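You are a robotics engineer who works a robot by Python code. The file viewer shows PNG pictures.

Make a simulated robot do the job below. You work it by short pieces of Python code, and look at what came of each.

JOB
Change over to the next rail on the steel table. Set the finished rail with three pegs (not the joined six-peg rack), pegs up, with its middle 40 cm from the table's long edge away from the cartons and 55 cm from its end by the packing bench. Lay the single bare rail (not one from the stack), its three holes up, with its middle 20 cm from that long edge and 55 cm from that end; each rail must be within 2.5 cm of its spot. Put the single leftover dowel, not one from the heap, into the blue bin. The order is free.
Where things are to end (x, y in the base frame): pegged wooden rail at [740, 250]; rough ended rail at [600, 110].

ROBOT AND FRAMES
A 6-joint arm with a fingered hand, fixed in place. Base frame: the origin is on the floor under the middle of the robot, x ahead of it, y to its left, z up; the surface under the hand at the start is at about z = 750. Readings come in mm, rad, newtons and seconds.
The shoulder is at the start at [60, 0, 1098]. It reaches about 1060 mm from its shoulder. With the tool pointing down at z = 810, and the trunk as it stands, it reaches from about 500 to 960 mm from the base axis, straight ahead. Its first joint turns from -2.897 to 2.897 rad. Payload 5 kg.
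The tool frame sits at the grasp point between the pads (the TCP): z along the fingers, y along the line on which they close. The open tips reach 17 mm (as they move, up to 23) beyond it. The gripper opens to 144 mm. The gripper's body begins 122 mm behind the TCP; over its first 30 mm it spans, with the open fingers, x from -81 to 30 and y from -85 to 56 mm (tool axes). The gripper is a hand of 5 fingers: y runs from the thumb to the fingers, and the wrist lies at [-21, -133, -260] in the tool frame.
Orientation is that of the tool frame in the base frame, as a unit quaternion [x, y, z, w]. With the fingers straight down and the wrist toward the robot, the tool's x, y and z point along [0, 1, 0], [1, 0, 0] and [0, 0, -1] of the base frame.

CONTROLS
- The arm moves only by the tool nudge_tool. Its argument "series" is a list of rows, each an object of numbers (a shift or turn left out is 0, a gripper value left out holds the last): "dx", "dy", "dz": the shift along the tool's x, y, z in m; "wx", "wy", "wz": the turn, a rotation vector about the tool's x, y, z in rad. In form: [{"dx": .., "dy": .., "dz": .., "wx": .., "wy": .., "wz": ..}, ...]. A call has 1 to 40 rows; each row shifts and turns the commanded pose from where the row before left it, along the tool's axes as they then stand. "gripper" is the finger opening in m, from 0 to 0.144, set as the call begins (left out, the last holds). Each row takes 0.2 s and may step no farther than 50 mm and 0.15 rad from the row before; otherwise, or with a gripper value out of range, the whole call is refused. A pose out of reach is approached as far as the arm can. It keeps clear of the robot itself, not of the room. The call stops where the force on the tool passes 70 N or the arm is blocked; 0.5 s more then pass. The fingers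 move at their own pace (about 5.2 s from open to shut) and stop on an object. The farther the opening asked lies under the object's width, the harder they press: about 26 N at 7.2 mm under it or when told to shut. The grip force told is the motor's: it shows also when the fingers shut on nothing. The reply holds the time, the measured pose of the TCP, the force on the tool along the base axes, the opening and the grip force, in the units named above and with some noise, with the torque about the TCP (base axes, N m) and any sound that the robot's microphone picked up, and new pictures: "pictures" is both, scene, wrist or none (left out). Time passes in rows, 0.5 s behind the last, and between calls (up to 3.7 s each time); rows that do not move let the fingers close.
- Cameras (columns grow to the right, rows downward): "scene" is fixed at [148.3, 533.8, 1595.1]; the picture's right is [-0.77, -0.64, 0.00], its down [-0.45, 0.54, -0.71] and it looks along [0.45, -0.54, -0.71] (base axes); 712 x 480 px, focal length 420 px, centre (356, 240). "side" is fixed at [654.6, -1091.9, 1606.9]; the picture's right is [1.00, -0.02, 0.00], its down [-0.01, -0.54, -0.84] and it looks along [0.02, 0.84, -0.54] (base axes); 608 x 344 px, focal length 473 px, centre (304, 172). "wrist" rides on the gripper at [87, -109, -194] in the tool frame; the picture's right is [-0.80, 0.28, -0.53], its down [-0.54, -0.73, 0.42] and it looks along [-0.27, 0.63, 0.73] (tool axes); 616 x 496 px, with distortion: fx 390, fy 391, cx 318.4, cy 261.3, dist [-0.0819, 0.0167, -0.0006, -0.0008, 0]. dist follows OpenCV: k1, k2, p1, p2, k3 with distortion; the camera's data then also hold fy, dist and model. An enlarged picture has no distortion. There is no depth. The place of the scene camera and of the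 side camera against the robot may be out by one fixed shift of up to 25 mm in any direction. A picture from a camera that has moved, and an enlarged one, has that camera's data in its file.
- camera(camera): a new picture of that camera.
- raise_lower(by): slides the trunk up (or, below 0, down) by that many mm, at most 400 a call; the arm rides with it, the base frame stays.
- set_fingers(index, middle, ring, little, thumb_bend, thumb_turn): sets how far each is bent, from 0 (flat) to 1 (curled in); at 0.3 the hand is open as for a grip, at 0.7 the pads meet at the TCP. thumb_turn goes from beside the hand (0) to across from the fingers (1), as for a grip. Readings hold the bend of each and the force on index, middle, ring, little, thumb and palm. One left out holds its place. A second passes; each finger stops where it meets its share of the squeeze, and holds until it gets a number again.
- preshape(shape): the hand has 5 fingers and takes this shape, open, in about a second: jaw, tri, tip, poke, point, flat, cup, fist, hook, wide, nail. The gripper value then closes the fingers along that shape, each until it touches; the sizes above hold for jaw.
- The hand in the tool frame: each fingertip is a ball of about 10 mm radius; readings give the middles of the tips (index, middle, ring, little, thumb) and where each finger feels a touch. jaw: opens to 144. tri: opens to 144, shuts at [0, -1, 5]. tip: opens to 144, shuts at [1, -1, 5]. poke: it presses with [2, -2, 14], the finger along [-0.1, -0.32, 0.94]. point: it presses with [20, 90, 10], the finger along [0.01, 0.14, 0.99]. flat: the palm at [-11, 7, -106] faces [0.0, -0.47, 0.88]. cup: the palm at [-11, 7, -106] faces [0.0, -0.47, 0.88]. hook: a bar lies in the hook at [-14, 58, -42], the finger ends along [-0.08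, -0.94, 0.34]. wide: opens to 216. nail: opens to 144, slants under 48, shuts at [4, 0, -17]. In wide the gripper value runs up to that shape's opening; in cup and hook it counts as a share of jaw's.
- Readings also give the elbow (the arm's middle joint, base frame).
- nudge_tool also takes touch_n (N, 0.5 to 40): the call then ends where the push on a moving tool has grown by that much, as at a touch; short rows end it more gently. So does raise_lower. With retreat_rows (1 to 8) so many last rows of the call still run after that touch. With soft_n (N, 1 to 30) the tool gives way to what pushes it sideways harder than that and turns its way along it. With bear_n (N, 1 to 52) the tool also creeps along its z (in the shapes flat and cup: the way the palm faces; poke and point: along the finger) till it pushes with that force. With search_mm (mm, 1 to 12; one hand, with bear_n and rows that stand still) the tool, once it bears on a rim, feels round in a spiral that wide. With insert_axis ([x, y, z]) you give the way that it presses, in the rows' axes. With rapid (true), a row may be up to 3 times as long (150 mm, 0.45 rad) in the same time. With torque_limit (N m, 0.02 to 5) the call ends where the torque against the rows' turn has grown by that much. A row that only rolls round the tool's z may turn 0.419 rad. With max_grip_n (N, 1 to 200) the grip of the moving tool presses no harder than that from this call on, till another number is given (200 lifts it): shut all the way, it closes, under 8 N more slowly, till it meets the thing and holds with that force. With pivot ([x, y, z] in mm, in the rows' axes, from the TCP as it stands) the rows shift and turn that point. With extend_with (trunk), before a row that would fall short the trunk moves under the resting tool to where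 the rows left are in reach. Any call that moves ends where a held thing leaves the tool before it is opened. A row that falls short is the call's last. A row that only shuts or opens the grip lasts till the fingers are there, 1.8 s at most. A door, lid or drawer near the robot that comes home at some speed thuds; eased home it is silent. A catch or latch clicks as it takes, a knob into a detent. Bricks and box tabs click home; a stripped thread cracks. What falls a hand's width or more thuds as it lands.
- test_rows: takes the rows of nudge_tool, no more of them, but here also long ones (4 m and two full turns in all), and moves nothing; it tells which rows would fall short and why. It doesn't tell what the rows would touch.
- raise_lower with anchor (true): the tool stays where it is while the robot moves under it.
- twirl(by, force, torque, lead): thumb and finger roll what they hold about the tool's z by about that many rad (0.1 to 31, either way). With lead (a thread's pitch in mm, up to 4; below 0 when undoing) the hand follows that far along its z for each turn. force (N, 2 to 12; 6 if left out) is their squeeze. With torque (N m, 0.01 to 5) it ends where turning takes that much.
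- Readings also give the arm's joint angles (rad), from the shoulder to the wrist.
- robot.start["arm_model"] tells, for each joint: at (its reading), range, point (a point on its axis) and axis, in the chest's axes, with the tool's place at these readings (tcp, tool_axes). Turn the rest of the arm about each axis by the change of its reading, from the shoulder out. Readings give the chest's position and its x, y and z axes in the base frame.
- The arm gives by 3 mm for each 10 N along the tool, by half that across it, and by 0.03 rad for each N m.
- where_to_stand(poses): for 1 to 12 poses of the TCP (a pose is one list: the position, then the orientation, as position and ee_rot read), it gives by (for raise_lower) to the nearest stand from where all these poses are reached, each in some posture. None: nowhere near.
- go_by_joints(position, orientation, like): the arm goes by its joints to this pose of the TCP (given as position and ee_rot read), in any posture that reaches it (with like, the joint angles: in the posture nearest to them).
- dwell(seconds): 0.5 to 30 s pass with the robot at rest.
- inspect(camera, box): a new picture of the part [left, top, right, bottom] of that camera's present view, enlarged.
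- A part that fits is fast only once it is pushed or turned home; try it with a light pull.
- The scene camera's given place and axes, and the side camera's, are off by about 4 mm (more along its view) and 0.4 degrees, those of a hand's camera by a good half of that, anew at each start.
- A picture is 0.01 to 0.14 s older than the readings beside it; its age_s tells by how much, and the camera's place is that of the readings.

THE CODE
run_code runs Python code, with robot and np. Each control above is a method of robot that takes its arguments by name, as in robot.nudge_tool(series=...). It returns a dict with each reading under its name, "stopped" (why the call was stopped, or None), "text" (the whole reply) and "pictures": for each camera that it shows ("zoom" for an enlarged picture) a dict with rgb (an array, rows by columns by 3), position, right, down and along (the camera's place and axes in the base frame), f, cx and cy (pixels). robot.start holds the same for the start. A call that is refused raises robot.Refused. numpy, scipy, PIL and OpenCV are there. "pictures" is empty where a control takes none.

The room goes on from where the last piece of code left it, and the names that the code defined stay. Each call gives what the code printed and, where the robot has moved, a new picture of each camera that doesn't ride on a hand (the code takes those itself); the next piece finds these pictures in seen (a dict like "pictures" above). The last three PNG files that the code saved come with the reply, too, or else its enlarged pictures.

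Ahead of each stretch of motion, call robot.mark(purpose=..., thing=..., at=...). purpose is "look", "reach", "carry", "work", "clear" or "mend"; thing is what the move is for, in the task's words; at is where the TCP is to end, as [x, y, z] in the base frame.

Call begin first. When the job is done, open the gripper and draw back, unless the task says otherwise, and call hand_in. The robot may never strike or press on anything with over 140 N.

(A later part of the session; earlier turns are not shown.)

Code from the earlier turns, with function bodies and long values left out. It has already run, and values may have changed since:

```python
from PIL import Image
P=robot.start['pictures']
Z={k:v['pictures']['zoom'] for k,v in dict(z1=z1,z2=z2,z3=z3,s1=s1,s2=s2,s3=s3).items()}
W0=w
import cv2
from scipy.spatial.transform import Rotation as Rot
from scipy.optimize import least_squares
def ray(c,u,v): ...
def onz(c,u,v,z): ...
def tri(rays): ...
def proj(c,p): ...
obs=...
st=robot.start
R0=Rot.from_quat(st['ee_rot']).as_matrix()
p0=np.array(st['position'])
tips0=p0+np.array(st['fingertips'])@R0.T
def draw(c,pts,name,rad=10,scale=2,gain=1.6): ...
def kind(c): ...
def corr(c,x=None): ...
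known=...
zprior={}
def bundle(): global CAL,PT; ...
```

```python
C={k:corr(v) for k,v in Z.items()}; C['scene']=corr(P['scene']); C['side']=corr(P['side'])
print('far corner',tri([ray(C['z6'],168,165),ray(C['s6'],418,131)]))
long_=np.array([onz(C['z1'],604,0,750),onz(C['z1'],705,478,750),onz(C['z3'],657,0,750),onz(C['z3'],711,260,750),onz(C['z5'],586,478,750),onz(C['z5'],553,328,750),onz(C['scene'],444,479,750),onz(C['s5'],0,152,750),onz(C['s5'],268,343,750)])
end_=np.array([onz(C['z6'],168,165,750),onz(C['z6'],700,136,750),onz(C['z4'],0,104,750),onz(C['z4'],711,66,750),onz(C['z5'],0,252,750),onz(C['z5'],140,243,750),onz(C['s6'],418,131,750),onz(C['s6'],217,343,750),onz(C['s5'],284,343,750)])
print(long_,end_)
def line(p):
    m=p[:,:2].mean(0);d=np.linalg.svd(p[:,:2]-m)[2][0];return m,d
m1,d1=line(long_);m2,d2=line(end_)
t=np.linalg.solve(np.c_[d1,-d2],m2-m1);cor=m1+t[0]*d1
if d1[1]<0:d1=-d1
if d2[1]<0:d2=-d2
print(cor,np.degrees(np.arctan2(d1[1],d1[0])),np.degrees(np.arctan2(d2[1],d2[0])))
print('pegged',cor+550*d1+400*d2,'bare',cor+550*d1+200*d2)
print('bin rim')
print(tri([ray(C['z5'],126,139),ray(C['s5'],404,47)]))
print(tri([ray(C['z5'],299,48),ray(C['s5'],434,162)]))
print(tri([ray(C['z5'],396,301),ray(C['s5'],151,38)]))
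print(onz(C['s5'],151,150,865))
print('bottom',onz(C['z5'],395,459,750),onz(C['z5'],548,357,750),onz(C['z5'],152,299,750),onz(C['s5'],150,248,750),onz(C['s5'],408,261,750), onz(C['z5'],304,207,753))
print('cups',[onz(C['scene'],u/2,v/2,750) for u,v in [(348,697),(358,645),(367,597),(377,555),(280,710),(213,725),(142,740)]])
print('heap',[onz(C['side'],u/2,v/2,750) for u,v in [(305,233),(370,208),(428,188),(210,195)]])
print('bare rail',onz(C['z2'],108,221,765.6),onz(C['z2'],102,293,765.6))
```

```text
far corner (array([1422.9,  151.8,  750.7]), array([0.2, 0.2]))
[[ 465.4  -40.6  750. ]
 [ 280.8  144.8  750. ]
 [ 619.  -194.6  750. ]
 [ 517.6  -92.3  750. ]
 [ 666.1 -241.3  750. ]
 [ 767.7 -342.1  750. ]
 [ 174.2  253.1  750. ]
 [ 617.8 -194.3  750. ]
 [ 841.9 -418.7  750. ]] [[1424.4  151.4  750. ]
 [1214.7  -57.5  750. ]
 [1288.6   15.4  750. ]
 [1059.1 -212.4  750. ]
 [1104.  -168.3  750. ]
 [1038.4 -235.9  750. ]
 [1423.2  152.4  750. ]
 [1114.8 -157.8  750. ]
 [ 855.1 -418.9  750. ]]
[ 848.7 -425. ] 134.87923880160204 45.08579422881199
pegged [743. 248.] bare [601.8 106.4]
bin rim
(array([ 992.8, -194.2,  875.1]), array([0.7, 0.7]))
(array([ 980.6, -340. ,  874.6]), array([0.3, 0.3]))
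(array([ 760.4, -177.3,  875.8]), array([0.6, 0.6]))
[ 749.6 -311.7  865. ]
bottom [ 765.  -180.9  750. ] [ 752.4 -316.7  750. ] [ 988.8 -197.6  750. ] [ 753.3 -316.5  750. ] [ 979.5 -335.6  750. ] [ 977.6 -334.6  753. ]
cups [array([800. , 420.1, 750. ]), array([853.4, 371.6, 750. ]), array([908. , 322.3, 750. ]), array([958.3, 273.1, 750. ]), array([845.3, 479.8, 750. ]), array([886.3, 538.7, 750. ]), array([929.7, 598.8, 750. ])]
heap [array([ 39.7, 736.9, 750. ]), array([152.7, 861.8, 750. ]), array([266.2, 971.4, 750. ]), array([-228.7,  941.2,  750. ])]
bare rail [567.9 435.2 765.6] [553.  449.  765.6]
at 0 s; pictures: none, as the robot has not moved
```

```python
from scipy.spatial.transform import Slerp
def Rz(deg):
    a=np.radians(deg); y=np.array([np.cos(a),np.sin(a),0]); z=np.array([0,0,-1.]); return np.c_[np.cross(y,z),y,z]
last=robot.start
def pose(r=None):
    r=r or last; return np.array(r['position'],float),Rot.from_quat(r['ee_rot']).as_matrix()
def tips(r=None):
    r=r or last; p,R=pose(r); return p+np.array(r['fingertips'])@R.T
def rounded(pts,rad):
    pts=[np.array(p,float) for p in pts]; out=[pts[0]]
    for i in range(1,len(pts)-1):
        a,b,c=pts[i-1:i+2]; la,lc=np.linalg.norm(a-b),np.linalg.norm(c-b)
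        ra=min(rad,la*(0.5 if i>1 else 0.7)); rc=min(rad,lc*(0.5 if i<len(pts)-2 else 0.7))
        A=b+(a-b)/la*ra; Cc=b+(c-b)/lc*rc
        for t in np.linspace(0,1,20): out.append((1-t)**2*A+2*t*(1-t)*b+t*t*Cc)
    out.append(pts[-1]); return np.array(out)
def plan(p,R,pts,R1,n,rad=60,turn=(0,1)):
    q=rounded([p]+list(pts),rad); s=np.r_[0,np.cumsum(np.linalg.norm(np.diff(q,axis=0),axis=1))]
    sl=Slerp([0,1],Rot.from_matrix([R,R1])); out=[]
    tt=np.linspace(0,1,401); v=np.clip(np.minimum(tt,1-tt)/0.28,0,1); v=np.sin(v*np.pi/2); cs=np.r_[0,np.cumsum((v[1:]+v[:-1])/2)]; cs/=cs[-1]
    for i in range(1,n+1):
        f=np.interp(i/n,tt,cs); g=np.clip((f-turn[0])/(turn[1]-turn[0]),0,1)
        if turn!=(0,1): g=0.5*g+0.5*g*g*(3-2*g)
        out.append((np.array([np.interp(f*s[-1],s,q[:,k]) for k in range(3)]),sl(g).as_matrix()))
    return out
def torows(p,R,poses):
    rows=[]
    for p1,R1 in poses:
        d=R.T@(p1-p)/1000; w=Rot.from_matrix(R.T@R1).as_rotvec()
        rows.append(dict(zip(['dx','dy','dz','wx','wy','wz'],map(float,np.r_[d,w])))); p,R=p1,R1
    return rows
def mx(rows): 
    a=np.array([list(r.values()) for r in rows]); return round(np.linalg.norm(a[:,:3],axis=1).max()*1000,1),round(np.linalg.norm(a[:,3:],axis=1).max(),3)
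p,R=pose()
seq=[([460,176,875],45),([460,176,771],45),([742,249,820],45),([742,249,771],45),([742,249,890],45),([512,394,860],-45),([512,394,771],-45),([601,108,820],-40),([601,108,771],-40),([650,-29,800],-20),([650,-29,745],-20),([700,-100,930],-15),([850,-240,930],-5),([850,-240,780],-5)]
print(robot.test_rows(series=torows(p,R,[(np.array(a,float),Rz(b)) for a,b in seq]))['text'])
am=robot.start['arm_model']
def fk(q):
    T=np.eye(4); pts=[]
    for a,pt,ax,qq in zip(am['at'],am['point'],am['axis'],q):
        pts.append((T@np.r_[pt,1])[:3])
        Rm=Rot.from_rotvec(np.array(ax)*(qq-a)).as_matrix(); M=np.eye(4); M[:3,:3]=Rm; M[:3,3]=np.array(pt)-Rm@pt; T=T@M
    ch=np.array(last['chest position'])
    return (T@np.r_[am['tcp'],1])[:3]+ch,T[:3,:3]@np.array(am['tool_axes']).T,np.array(pts)+ch
def ik(p,R,q0):
    f=lambda q:np.r_[fk(q)[0]-p,300*Rot.from_matrix(fk(q)[1].T@R).as_rotvec(),q[2]*100]
    s=least_squares(f,q0); return s.x,s.cost
q=np.array(last['joint angles']); pp,RR=p,R
for a,b in seq:
    for p1,R1 in plan(pp,RR,[a],Rz(b),6): q,c=ik(p1,R1,q)
    pp,RR=p1,R1
    print(a,b,q.round(2).tolist(),round(c,2),fk(q)[2][3],fk(q)[2][5])
```

```text
every row is in reach
fingertips at the last pose, as now bent (base frame): [[932.0, -239.0, 776.0], [931.0, -264.0, 775.0], [930.0, -287.0, 781.0], [925.0, -309.0, 807.0], [768.0, -234.0, 777.0]]
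[460, 176, 875] 45 [-0.21, 0.06, 0.0, 2.47, 1.33, 0.39, -2.0] 0.0 [ 118.5   11.6 1448.3] [ 380.9   66.7 1135.2]
[460, 176, 771] 45 [-0.21, 0.38, 0.0, 2.46, 2.08, 0.49, -2.86] 0.0 [ 224.7   33.9 1411.2] [ 380.8   66.7 1031.2]
[742, 249, 820] 45 [-0.23, 0.8, 0.0, 1.48, 0.73, 0.5, -1.39] 0.0 [ 333.8   63.1 1316.3] [ 662.8  139.7 1080.2]
[742, 249, 771] 45 [-0.23, 0.89, -0.0, 1.46, 0.87, 0.45, -1.52] 0.0 [ 351.2   67.1 1291.1] [ 662.8  139.7 1031.2]
[742, 249, 890] 45 [-0.23, 0.69, -0.0, 1.47, 0.54, 0.6, -1.24] 0.0 [ 309.2   57.3 1345.2] [ 662.8  139.7 1150.2]
[512, 394, 860] -45 [-0.95, 0.65, -0.0, 1.62, -1.09, 1.31, 1.77] 0.0 [ 204.3  198.5 1354.9] [ 402.7  473.2 1120.2]
[512, 394, 771] -45 [-0.95, 0.81, 0.0, 1.61, -1.1, 1.18, 1.93] 0.0 [ 226.4  229.1 1312.7] [ 402.7  473.2 1031.2]
[601, 108, 820] -40 [-0.4, 0.47, -0.0, 2.07, -1.36, 0.72, 1.9] 0.0 [ 240.1   74.7 1395.2] [ 485.2  177.4 1080.2]
[601, 108, 771] -40 [-0.4, 0.58, 0.0, 2.05, -1.48, 0.68, 2.08] 0.0 [ 270.2   87.3 1371.1] [ 485.2  177.4 1031.2]
[650, -29, 800] -20 [0.01, 0.51, -0.0, 2.07, -1.91, 0.25, 2.07] 0.0 [ 266.8   -1.9 1387.3] [ 517.4   -3.4 1060.2]
[650, -29, 745] -20 [0.01, 0.64, -0.0, 2.05, -2.32, 0.3, 2.46] 0.0 [ 303.4   -2.1 1357.4] [ 517.4   -3.4 1005.2]
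[700, -100, 930] -15 [0.17, 0.37, 0.0, 1.86, -0.29, 0.31, 0.21] 0.0 [ 223.5  -28.2 1412.5] [ 565.8  -86.  1190.2]
[850, -240, 930] -5 [0.36, 0.89, -0.0, 1.01, 0.09, 0.73, -0.64] 0.0 [ 341.2 -107.3 1288.2] [ 715.4 -249.6 1190.2]
[850, -240, 780] -5 [0.36, 1.09, 0.0, 1.04, 0.3, 0.48, -0.73] 0.0 [ 371.  -118.6 1224.9] [ 715.4 -249.6 1040.2]
at 0 s; pictures: scene, side
```

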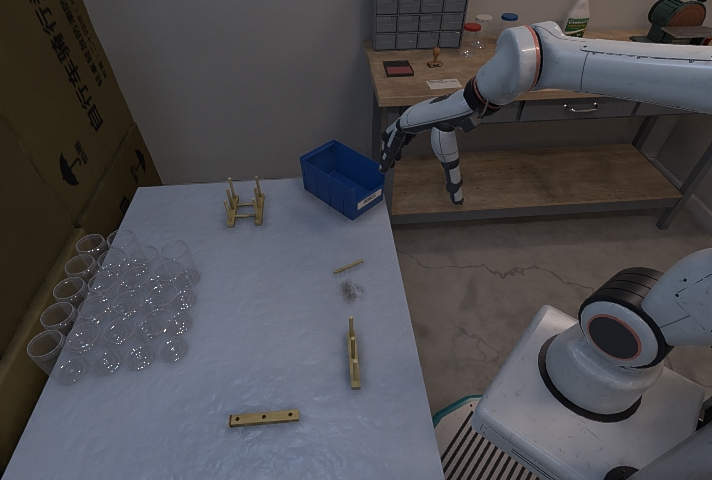

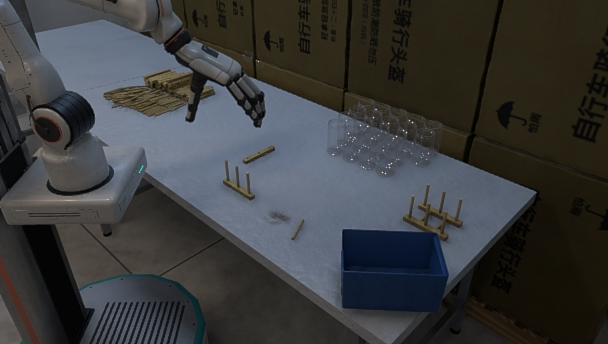

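```python
def show(r):
    print({k:r[k] for k in r if k in('stopped','t','position','force','ft_torque','finger_gap','grip_force','bend','finger forces','fingertips','joint angles')})
    p,R=pose(r); print('yaw',round(np.degrees(np.arctan2(R[1,1],R[0,1])),2),'zaxis',R[:,2].round(4).tolist())
def go(pts,yaw,n,rad=60,turn=(0,1),extra=0,**kw):
    global last
    p,R=pose(); R1=Rz(yaw) if np.isscalar(yaw) else yaw
    rows=torows(p,R,plan(p,R,pts,R1,n,rad,turn)); print('max step',mx(rows))
    rows+= [dict(dx=0.0)]*extra
    last=robot.nudge_tool(series=rows,**kw); print(last['text']); return last
robot.mark(purpose='reach',thing='finished rail with three pegs',at=[460,176,771])
r=go([[460,176,960],[460,176,876]],45,17,rad=110,turn=(0,0.9),gripper=0.040,pictures='wrist')
show(r)
W1=r['pictures']['wrist']
draw(corr(W1),list(tips())+[PT['peg_a'],PT['peg_b'],PT['peg_c']],'c.png',rad=4.5)
Z['z7']=robot.inspect(camera='scene',box=[290,270,420,400])['pictures']['zoom']
Z['s7']=robot.inspect(camera='side',box=[180,110,300,205])['pictures']['zoom']
draw(corr(Z['z7']),tips(),'a.png');draw(corr(Z['s7']),tips(),'b.png')
```

```text
max step (np.float64(25.6), np.float64(0.08))
t: 4.3
position: [460.6, 176.5, 875.3]
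ee_rot: [0.385, 0.923, -0.002, 0.001]
force: [0.1, 0.0, -0.4]
ft_torque: [-0.02, 0.01, 0.02]
finger_gap: 41.2
grip_force: 0.0
shape: jaw
bend: [0.59, 0.59, 0.59, 0.59, 0.59, 1.0]
finger forces: [0.0, 0.0, 0.1, 0.0, 0.0, 0.0]
fingertips: [[7.3, 29.9, 5.4], [-16.3, 29.7, 5.7], [-39.1, 30.6, -0.4], [-59.2, 33.6, -16.2], [0.4, -31.6, 3.8]]
joint angles: [-0.208, 0.052, 0.0, 2.471, 1.321, 0.384, -1.986]
elbow: [114.1, 15.0, 1448.5]
joints allow a turn about the tool's z of: [0.175, -1.745]
trunk travel left (down, up): [-507.0, 83.0]
chest position: [1.1, 0.3, 1097.1]
chest axes: [[1.0, 0.0, -0.0005], [0.0, 1.0, -0.0007], [0.0005, 0.0007, 1.0]]
{'stopped': None, 't': 4.3, 'position': [460.6, 176.5, 875.3], 'force': [0.1, 0.0, -0.4], 'ft_torque': [-0.02, 0.01, 0.02], 'finger_gap': 41.2, 'grip_force': 0.0, 'bend': [0.59, 0.59, 0.59, 0.59, 0.59, 1.0], 'finger forces': [0.0, 0.0, 0.1, 0.0, 0.0, 0.0], 'fingertips': [[7.3, 29.9, 5.4], [-16.3, 29.7, 5.7], [-39.1, 30.6, -0.4], [-59.2, 33.6, -16.2], [0.4, -31.6, 3.8]], 'joint angles': [-0.208, 0.052, 0.0, 2.471, 1.321, 0.384, -1.986]}
yaw 44.72 zaxis [0.0003, -0.0045, -1.0]
at 4 s; pictures: scene, side, c.png, a.png, b.png
```

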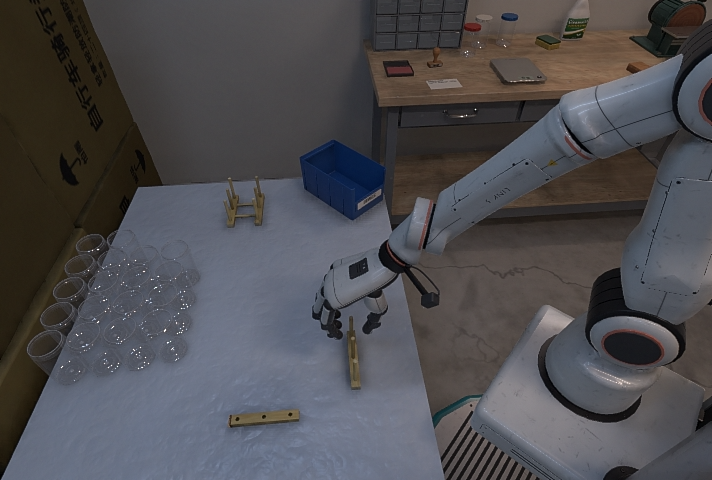

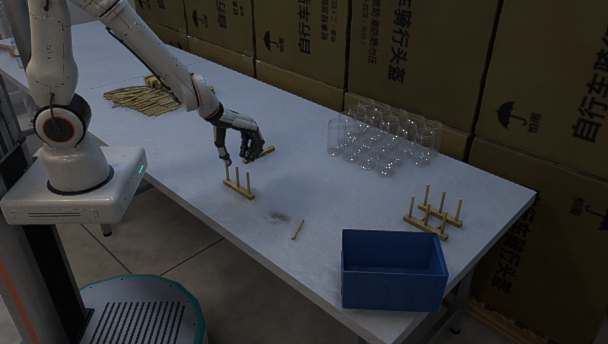

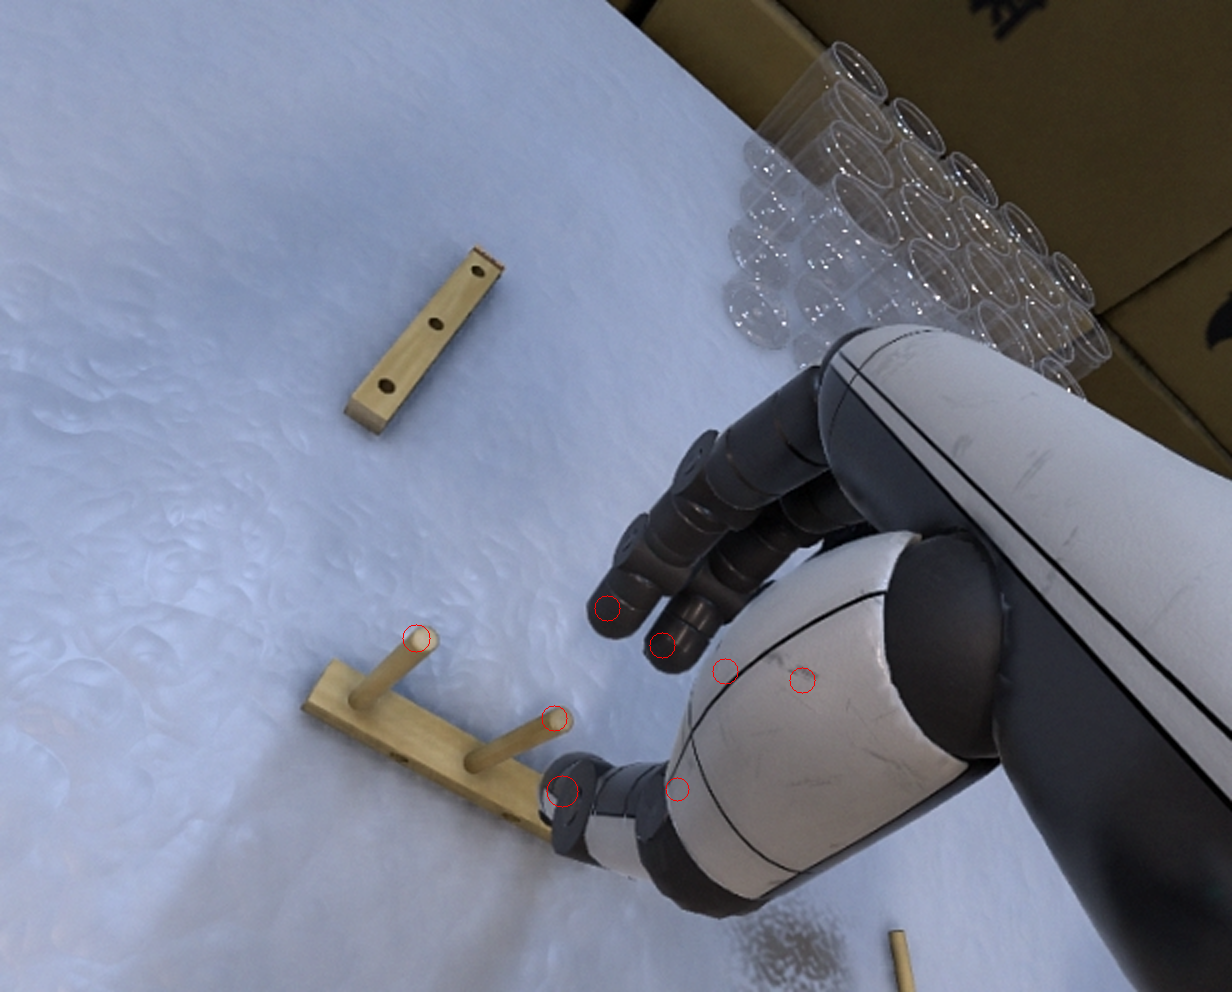

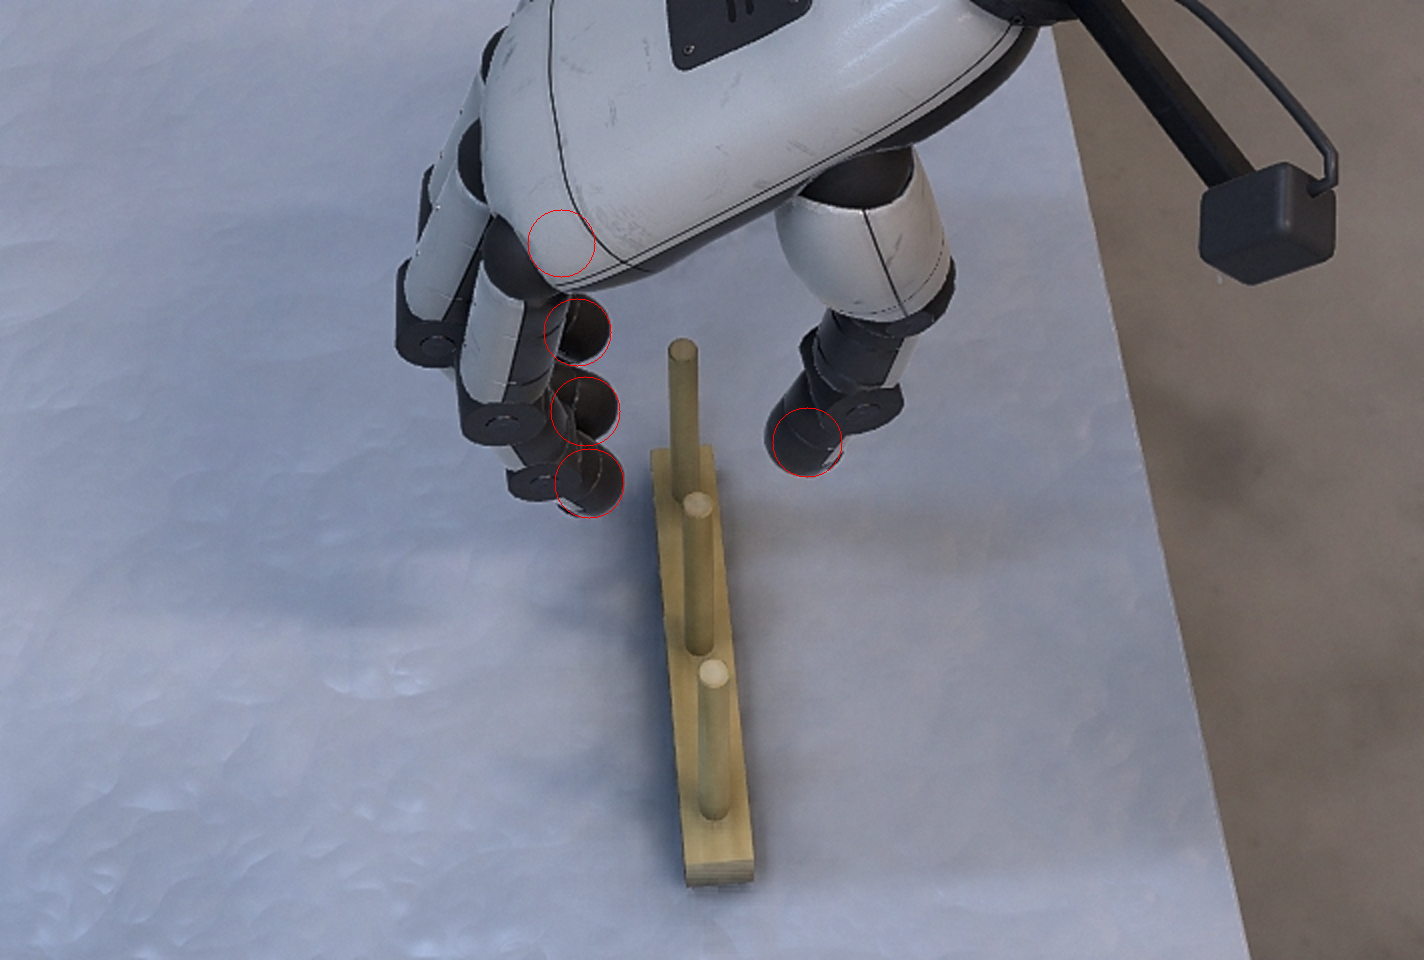

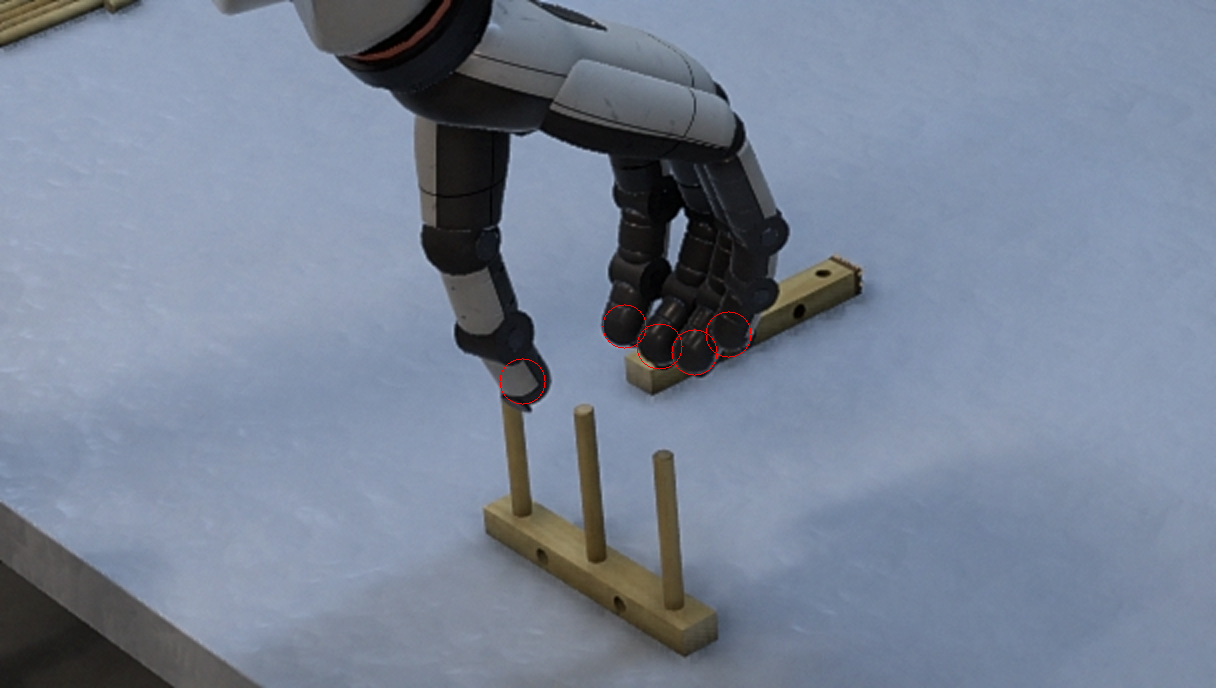

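```python
r=go([[460.3,176.7,768.7]],45,10,gripper=0.034,pictures='wrist')
print(tips())
Z['z8']=robot.inspect(camera='scene',box=[300,295,410,405])['pictures']['zoom']
Z['s8']=robot.inspect(camera='side',box=[195,145,285,205])['pictures']['zoom']
draw(corr(Z['z8']),[],'a.png');draw(corr(Z['s8']),[],'b.png');draw(r['pictures']['wrist'],[],'c.png')
```

```text
max step (np.float64(13.4), np.float64(0.001))
t: 6.8
position: [459.6, 175.0, 769.0]
ee_rot: [0.381, 0.925, 0.001, -0.002]
force: [0.2, 0.3, 0.2]
ft_torque: [0.08, -0.01, 0.0]
finger_gap: 32.3
grip_force: 0.1
shape: jaw
bend: [0.6, 0.6, 0.61, 0.6, 0.61, 1.0]
finger forces: [0.0, 0.0, 0.0, 0.0, 0.1, 0.0]
fingertips: [[7.8, 27.1, 6.0], [-14.7, 27.0, 6.0], [-39.2, 27.7, 0.3], [-61.7, 31.5, -17.2], [0.4, -27.6, 4.1]]
joint angles: [-0.194, 0.389, 0.0, 2.456, 2.061, 0.501, -2.857]
elbow: [227.2, 36.2, 1408.5]
joints allow a turn about the tool's z of: [0.175, -1.571]
trunk travel left (down, up): [-507.0, 83.0]
chest position: [1.5, 1.0, 1097.2]
chest axes: [[1.0, 0.0, -0.0007], [0.0, 1.0, -0.0007], [0.0007, 0.0007, 1.0]]
[[473.1 199.8 763. ]
 [489.  183.8 762.9]
 [506.9 167.1 768.5]
 [525.6 153.8 785.9]
 [439.9 155.7 764.9]]
at 7 s; pictures: scene, side, a.png, b.png, c.png
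```

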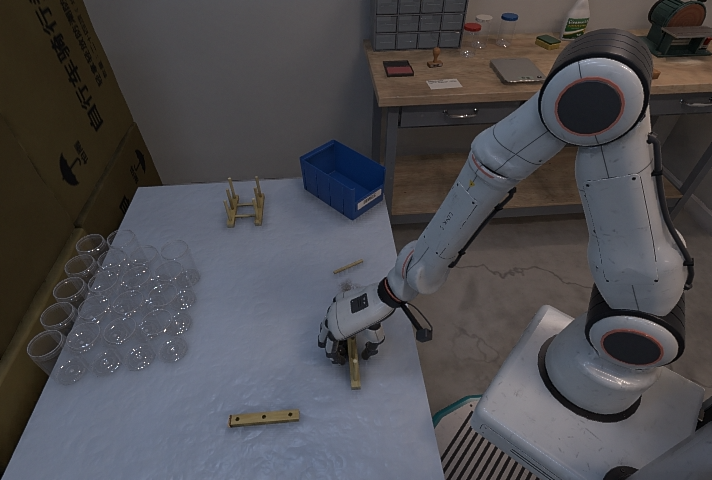

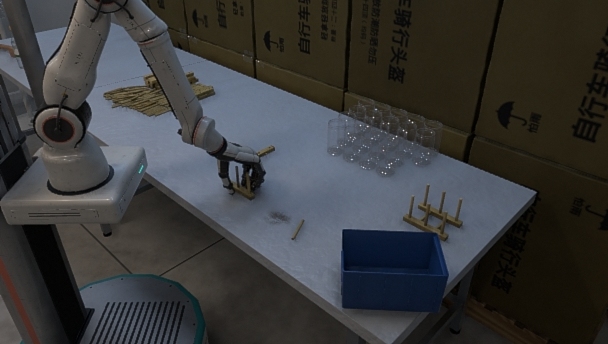

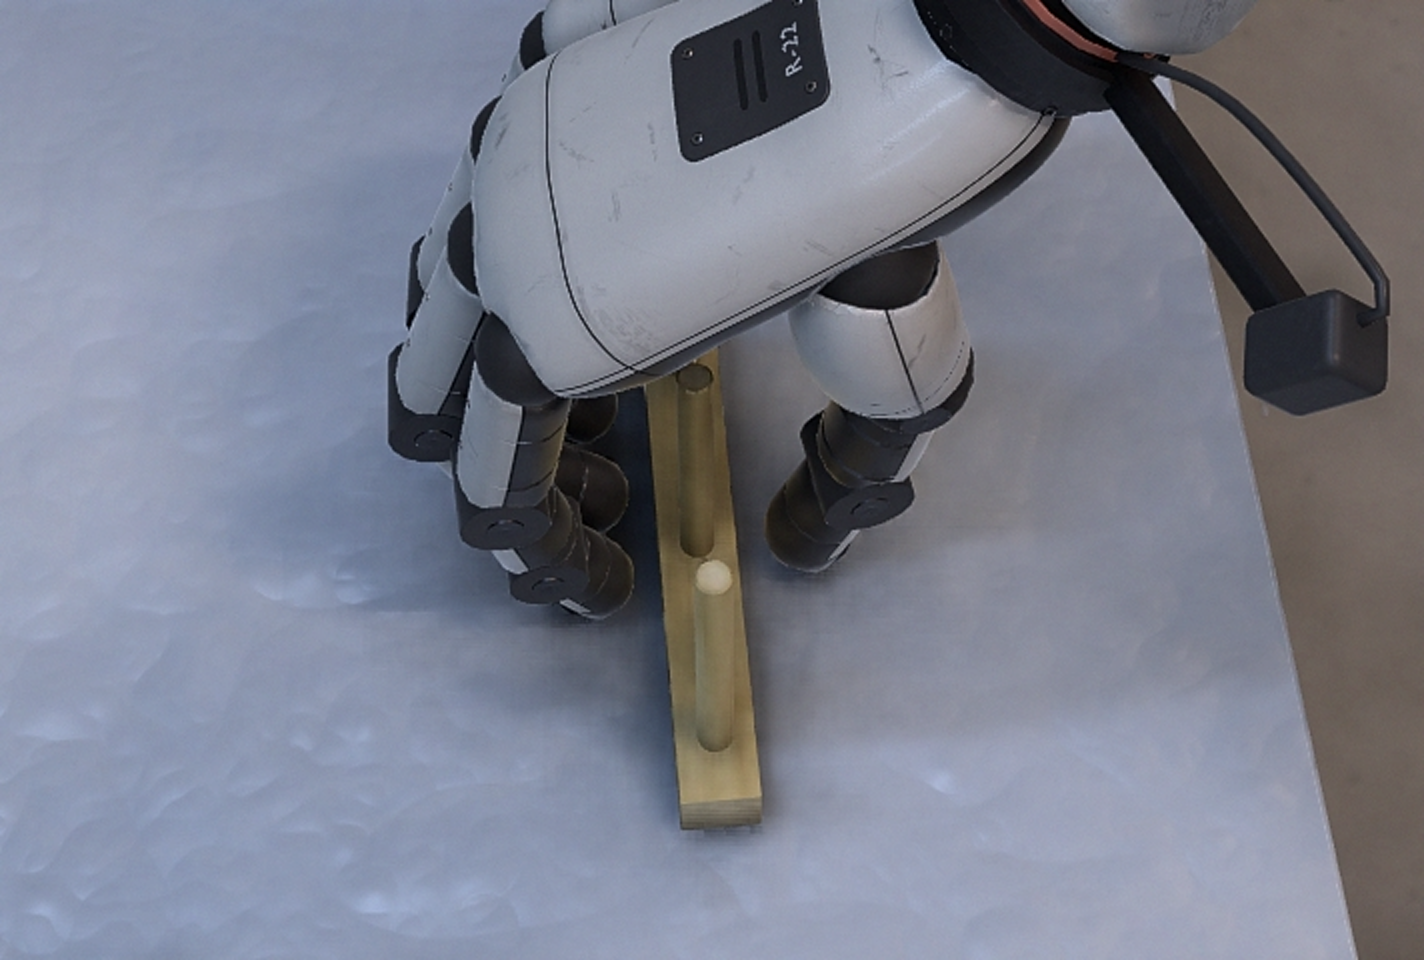

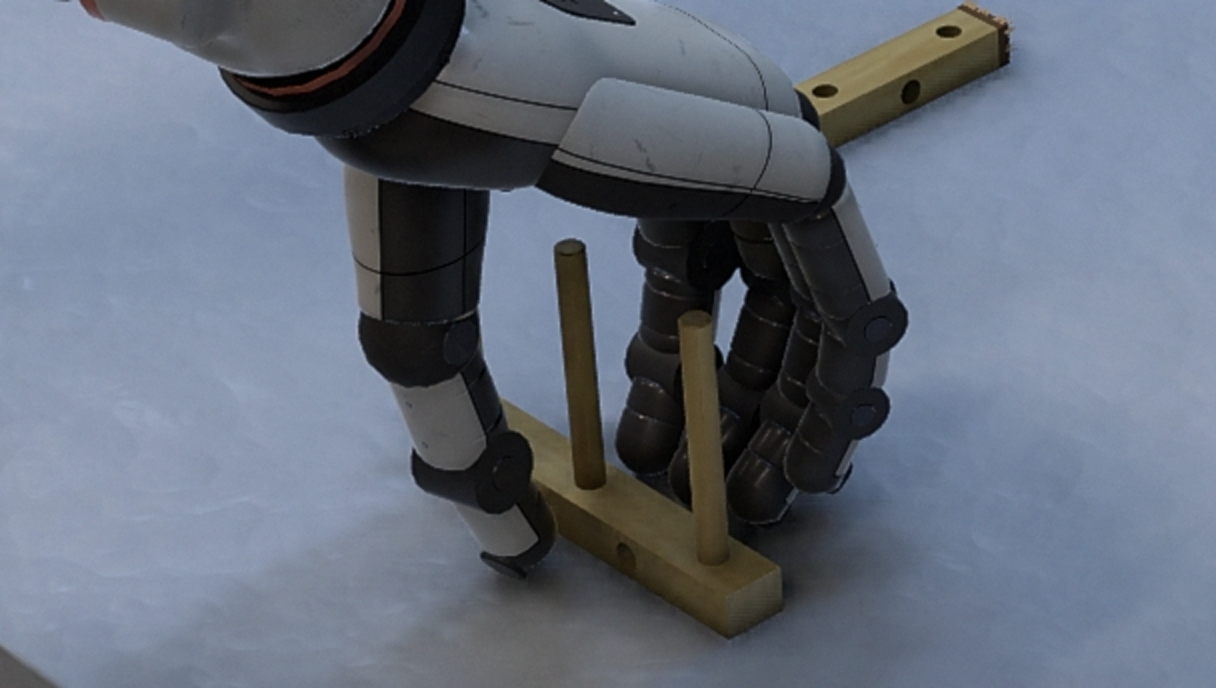

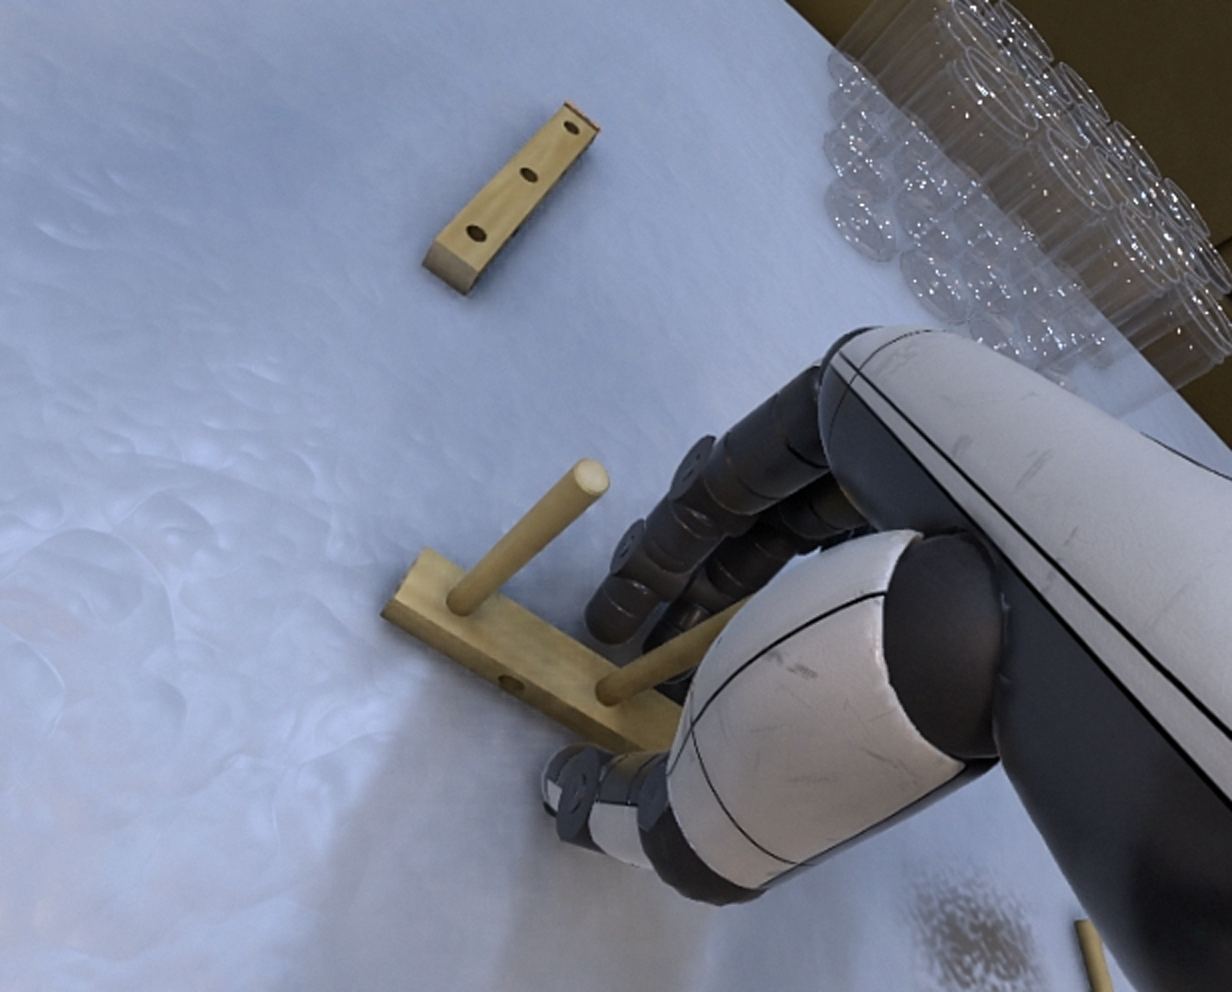

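```python
last=robot.nudge_tool(series=[dict(dz=0.0012),dict(dz=0.001)]+[dict(dx=0.0)]*4,gripper=0.011,max_grip_n=12,pictures='wrist'); r=last
print(r['text']); print(tips())
Z['z8']=robot.inspect(camera='scene',box=[300,295,410,405])['pictures']['zoom']
Z['s8']=robot.inspect(camera='side',box=[195,145,285,205])['pictures']['zoom']
draw(corr(Z['z8']),[],'a.png',scale=1);draw(corr(Z['s8']),[],'b.png');draw(r['pictures']['wrist'],[],'c.png')
```

```text
t: 8.0
position: [461.4, 173.8, 767.5]
ee_rot: [0.38, 0.925, 0.002, -0.002]
force: [-0.5, 0.4, 0.7]
mean force: [-0.11, 0.36, 1.06]
ft_torque: [0.04, 0.0, -0.01]
finger_gap: 19.0
grip_force: 11.7
shape: jaw
bend: [0.65, 0.65, 0.66, 0.67, 0.65, 1.0]
finger forces: [5.9, 1.5, 1.6, 0.0, 9.1, 0.0]
fingertips: [[8.2, 20.4, 4.8], [-15.1, 18.8, 5.2], [-39.9, 17.3, 0.7], [-60.4, 17.8, -16.8], [0.9, -17.0, 2.5]]
touch: [[8.9, 11.8, 5.3], [-14.6, 10.5, 4.8], [-39.1, 8.5, 2.2], -, [-0.7, -8.1, 2.9]]
joint angles: [-0.194, 0.393, 0.0, 2.456, 2.065, 0.506, -2.862]
elbow: [228.6, 33.9, 1411.3]
joints allow a turn about the tool's z of: [0.175, -1.571]
trunk travel left (down, up): [-507.0, 83.0]
chest position: [1.5, 1.0, 1097.2]
chest axes: [[1.0, 0.0, -0.0007], [0.0, 1.0, -0.0007], [0.0007, 0.0007, 1.0]]
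[[469.9 194.1 762.8]
 [485.3 176.6 762.3]
 [501.9 158.1 766.6]
 [516.9 143.9 784. ]
 [448.8 162.4 765. ]]
at 8 s; pictures: scene, side, a.png, b.png, c.png
```

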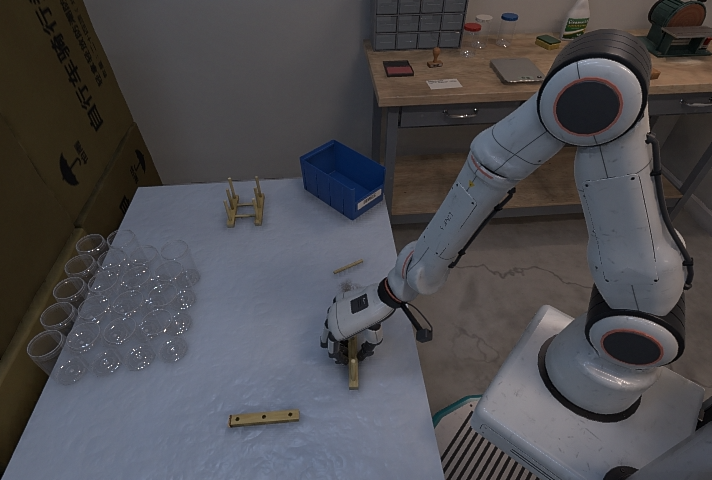

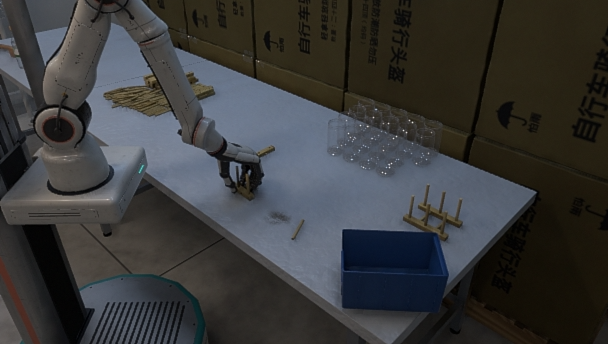

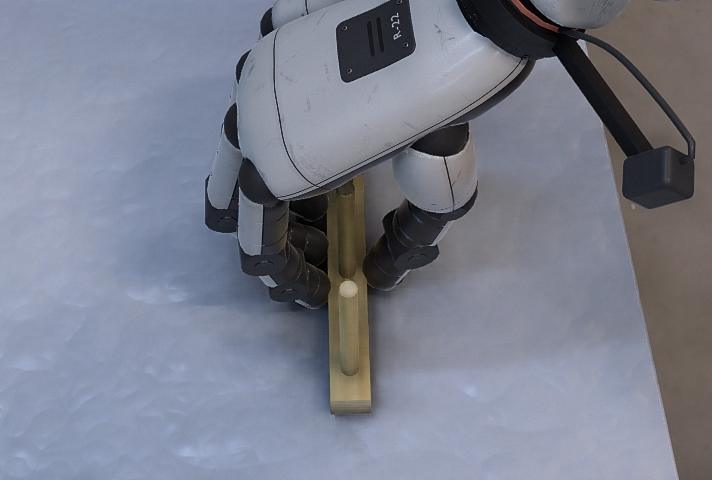

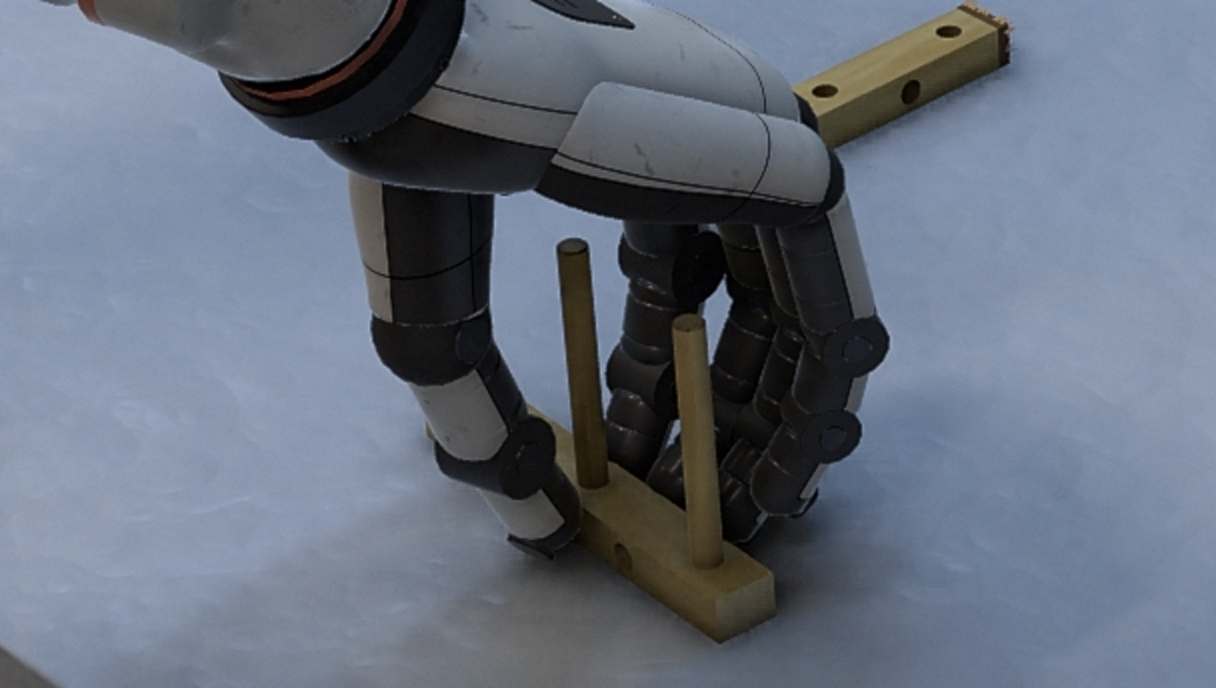

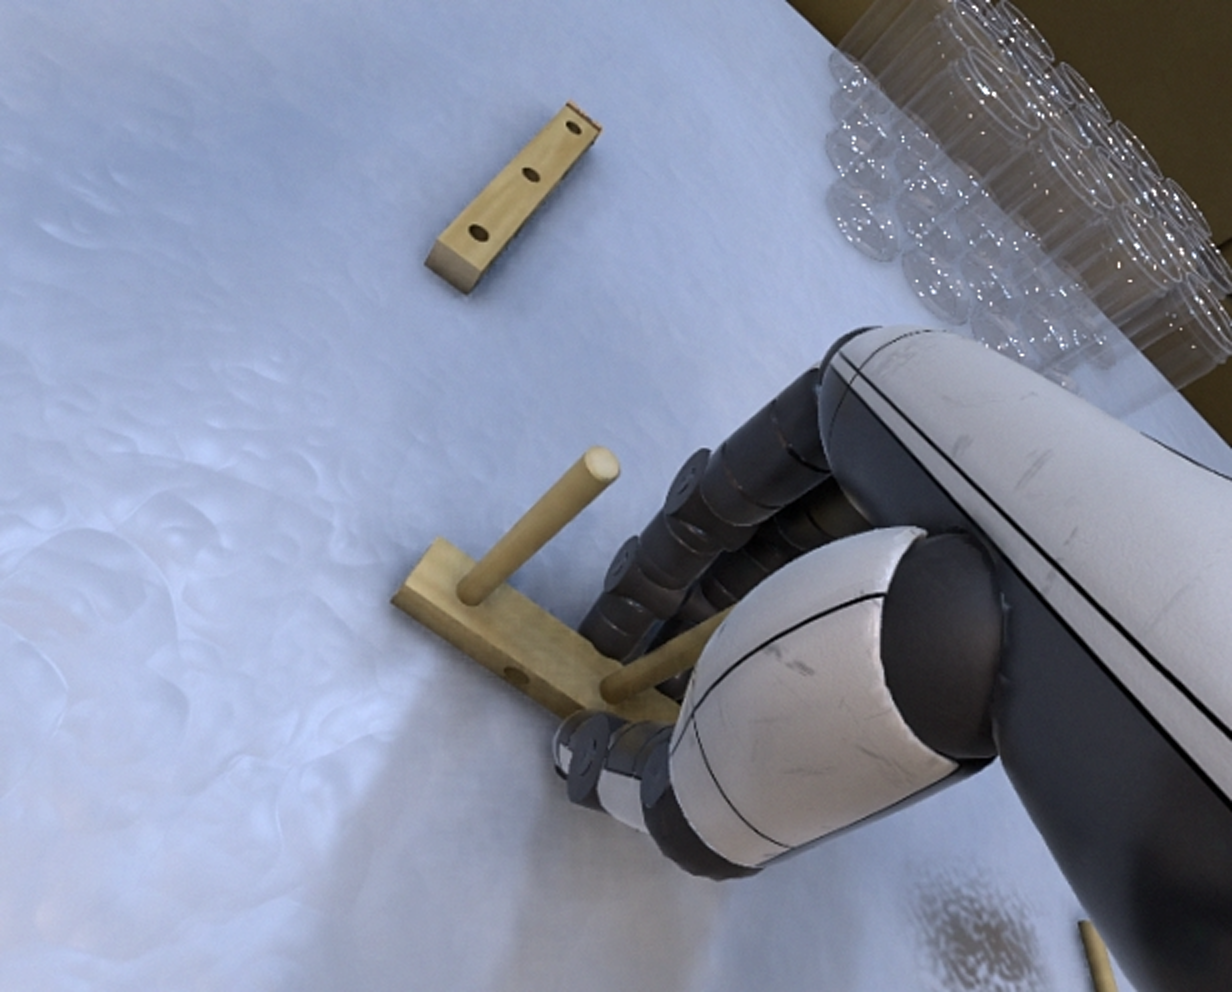

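```python
Wg=r['pictures']['wrist']
robot.mark(purpose='carry',thing='finished rail with three pegs',at=[741,248,768])
r=go([[461,174.5,812],[741,248,812],[741,248,777]],48,18,rad=45,pictures='wrist')
Z['z9']=robot.inspect(camera='scene',box=[195,250,305,360])['pictures']['zoom']
Z['s9']=robot.inspect(camera='side',box=[275,130,365,190])['pictures']['zoom']
draw(corr(Z['z9']),[],'a.png',scale=1);draw(corr(Z['s9']),[],'b.png');draw(r['pictures']['wrist'],[],'c.png')
```

```text
max step (np.float64(23.9), np.float64(0.003))
t: 12.2
position: [738.7, 249.3, 777.5]
ee_rot: [0.36, 0.933, -0.002, 0.0]
force: [-0.2, -0.8, -0.4]
ft_torque: [-0.01, -0.05, 0.03]
finger_gap: 19.8
grip_force: 12.1
shape: jaw
bend: [0.65, 0.65, 0.67, 0.67, 0.65, 1.0]
finger forces: [6.2, 1.6, 1.9, 0.0, 9.6, 0.0]
fingertips: [[8.2, 20.4, 4.8], [-15.1, 18.8, 5.2], [-38.8, 17.1, -0.1], [-60.4, 17.8, -16.8], [-0.2, -16.7, 2.8]]
touch: [[9.4, 12.3, 4.3], [-14.5, 10.7, 5.1], [-39.1, 9.2, 1.7], -, [-0.1, -8.3, 3.6]]
joint angles: [-0.222, 0.871, 0.0, 1.464, 0.85, 0.499, -1.571]
elbow: [347.9, 64.7, 1297.5]
joints allow a turn about the tool's z of: [0.349, -1.047]
trunk travel left (down, up): [-507.0, 83.0]
chest position: [2.4, 0.9, 1097.6]
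chest axes: [[1.0, 0.0, -0.0016], [0.0, 1.0, -0.001], [0.0016, 0.001, 1.0]]
at 12 s; pictures: scene, side, a.png, b.png, c.png
```

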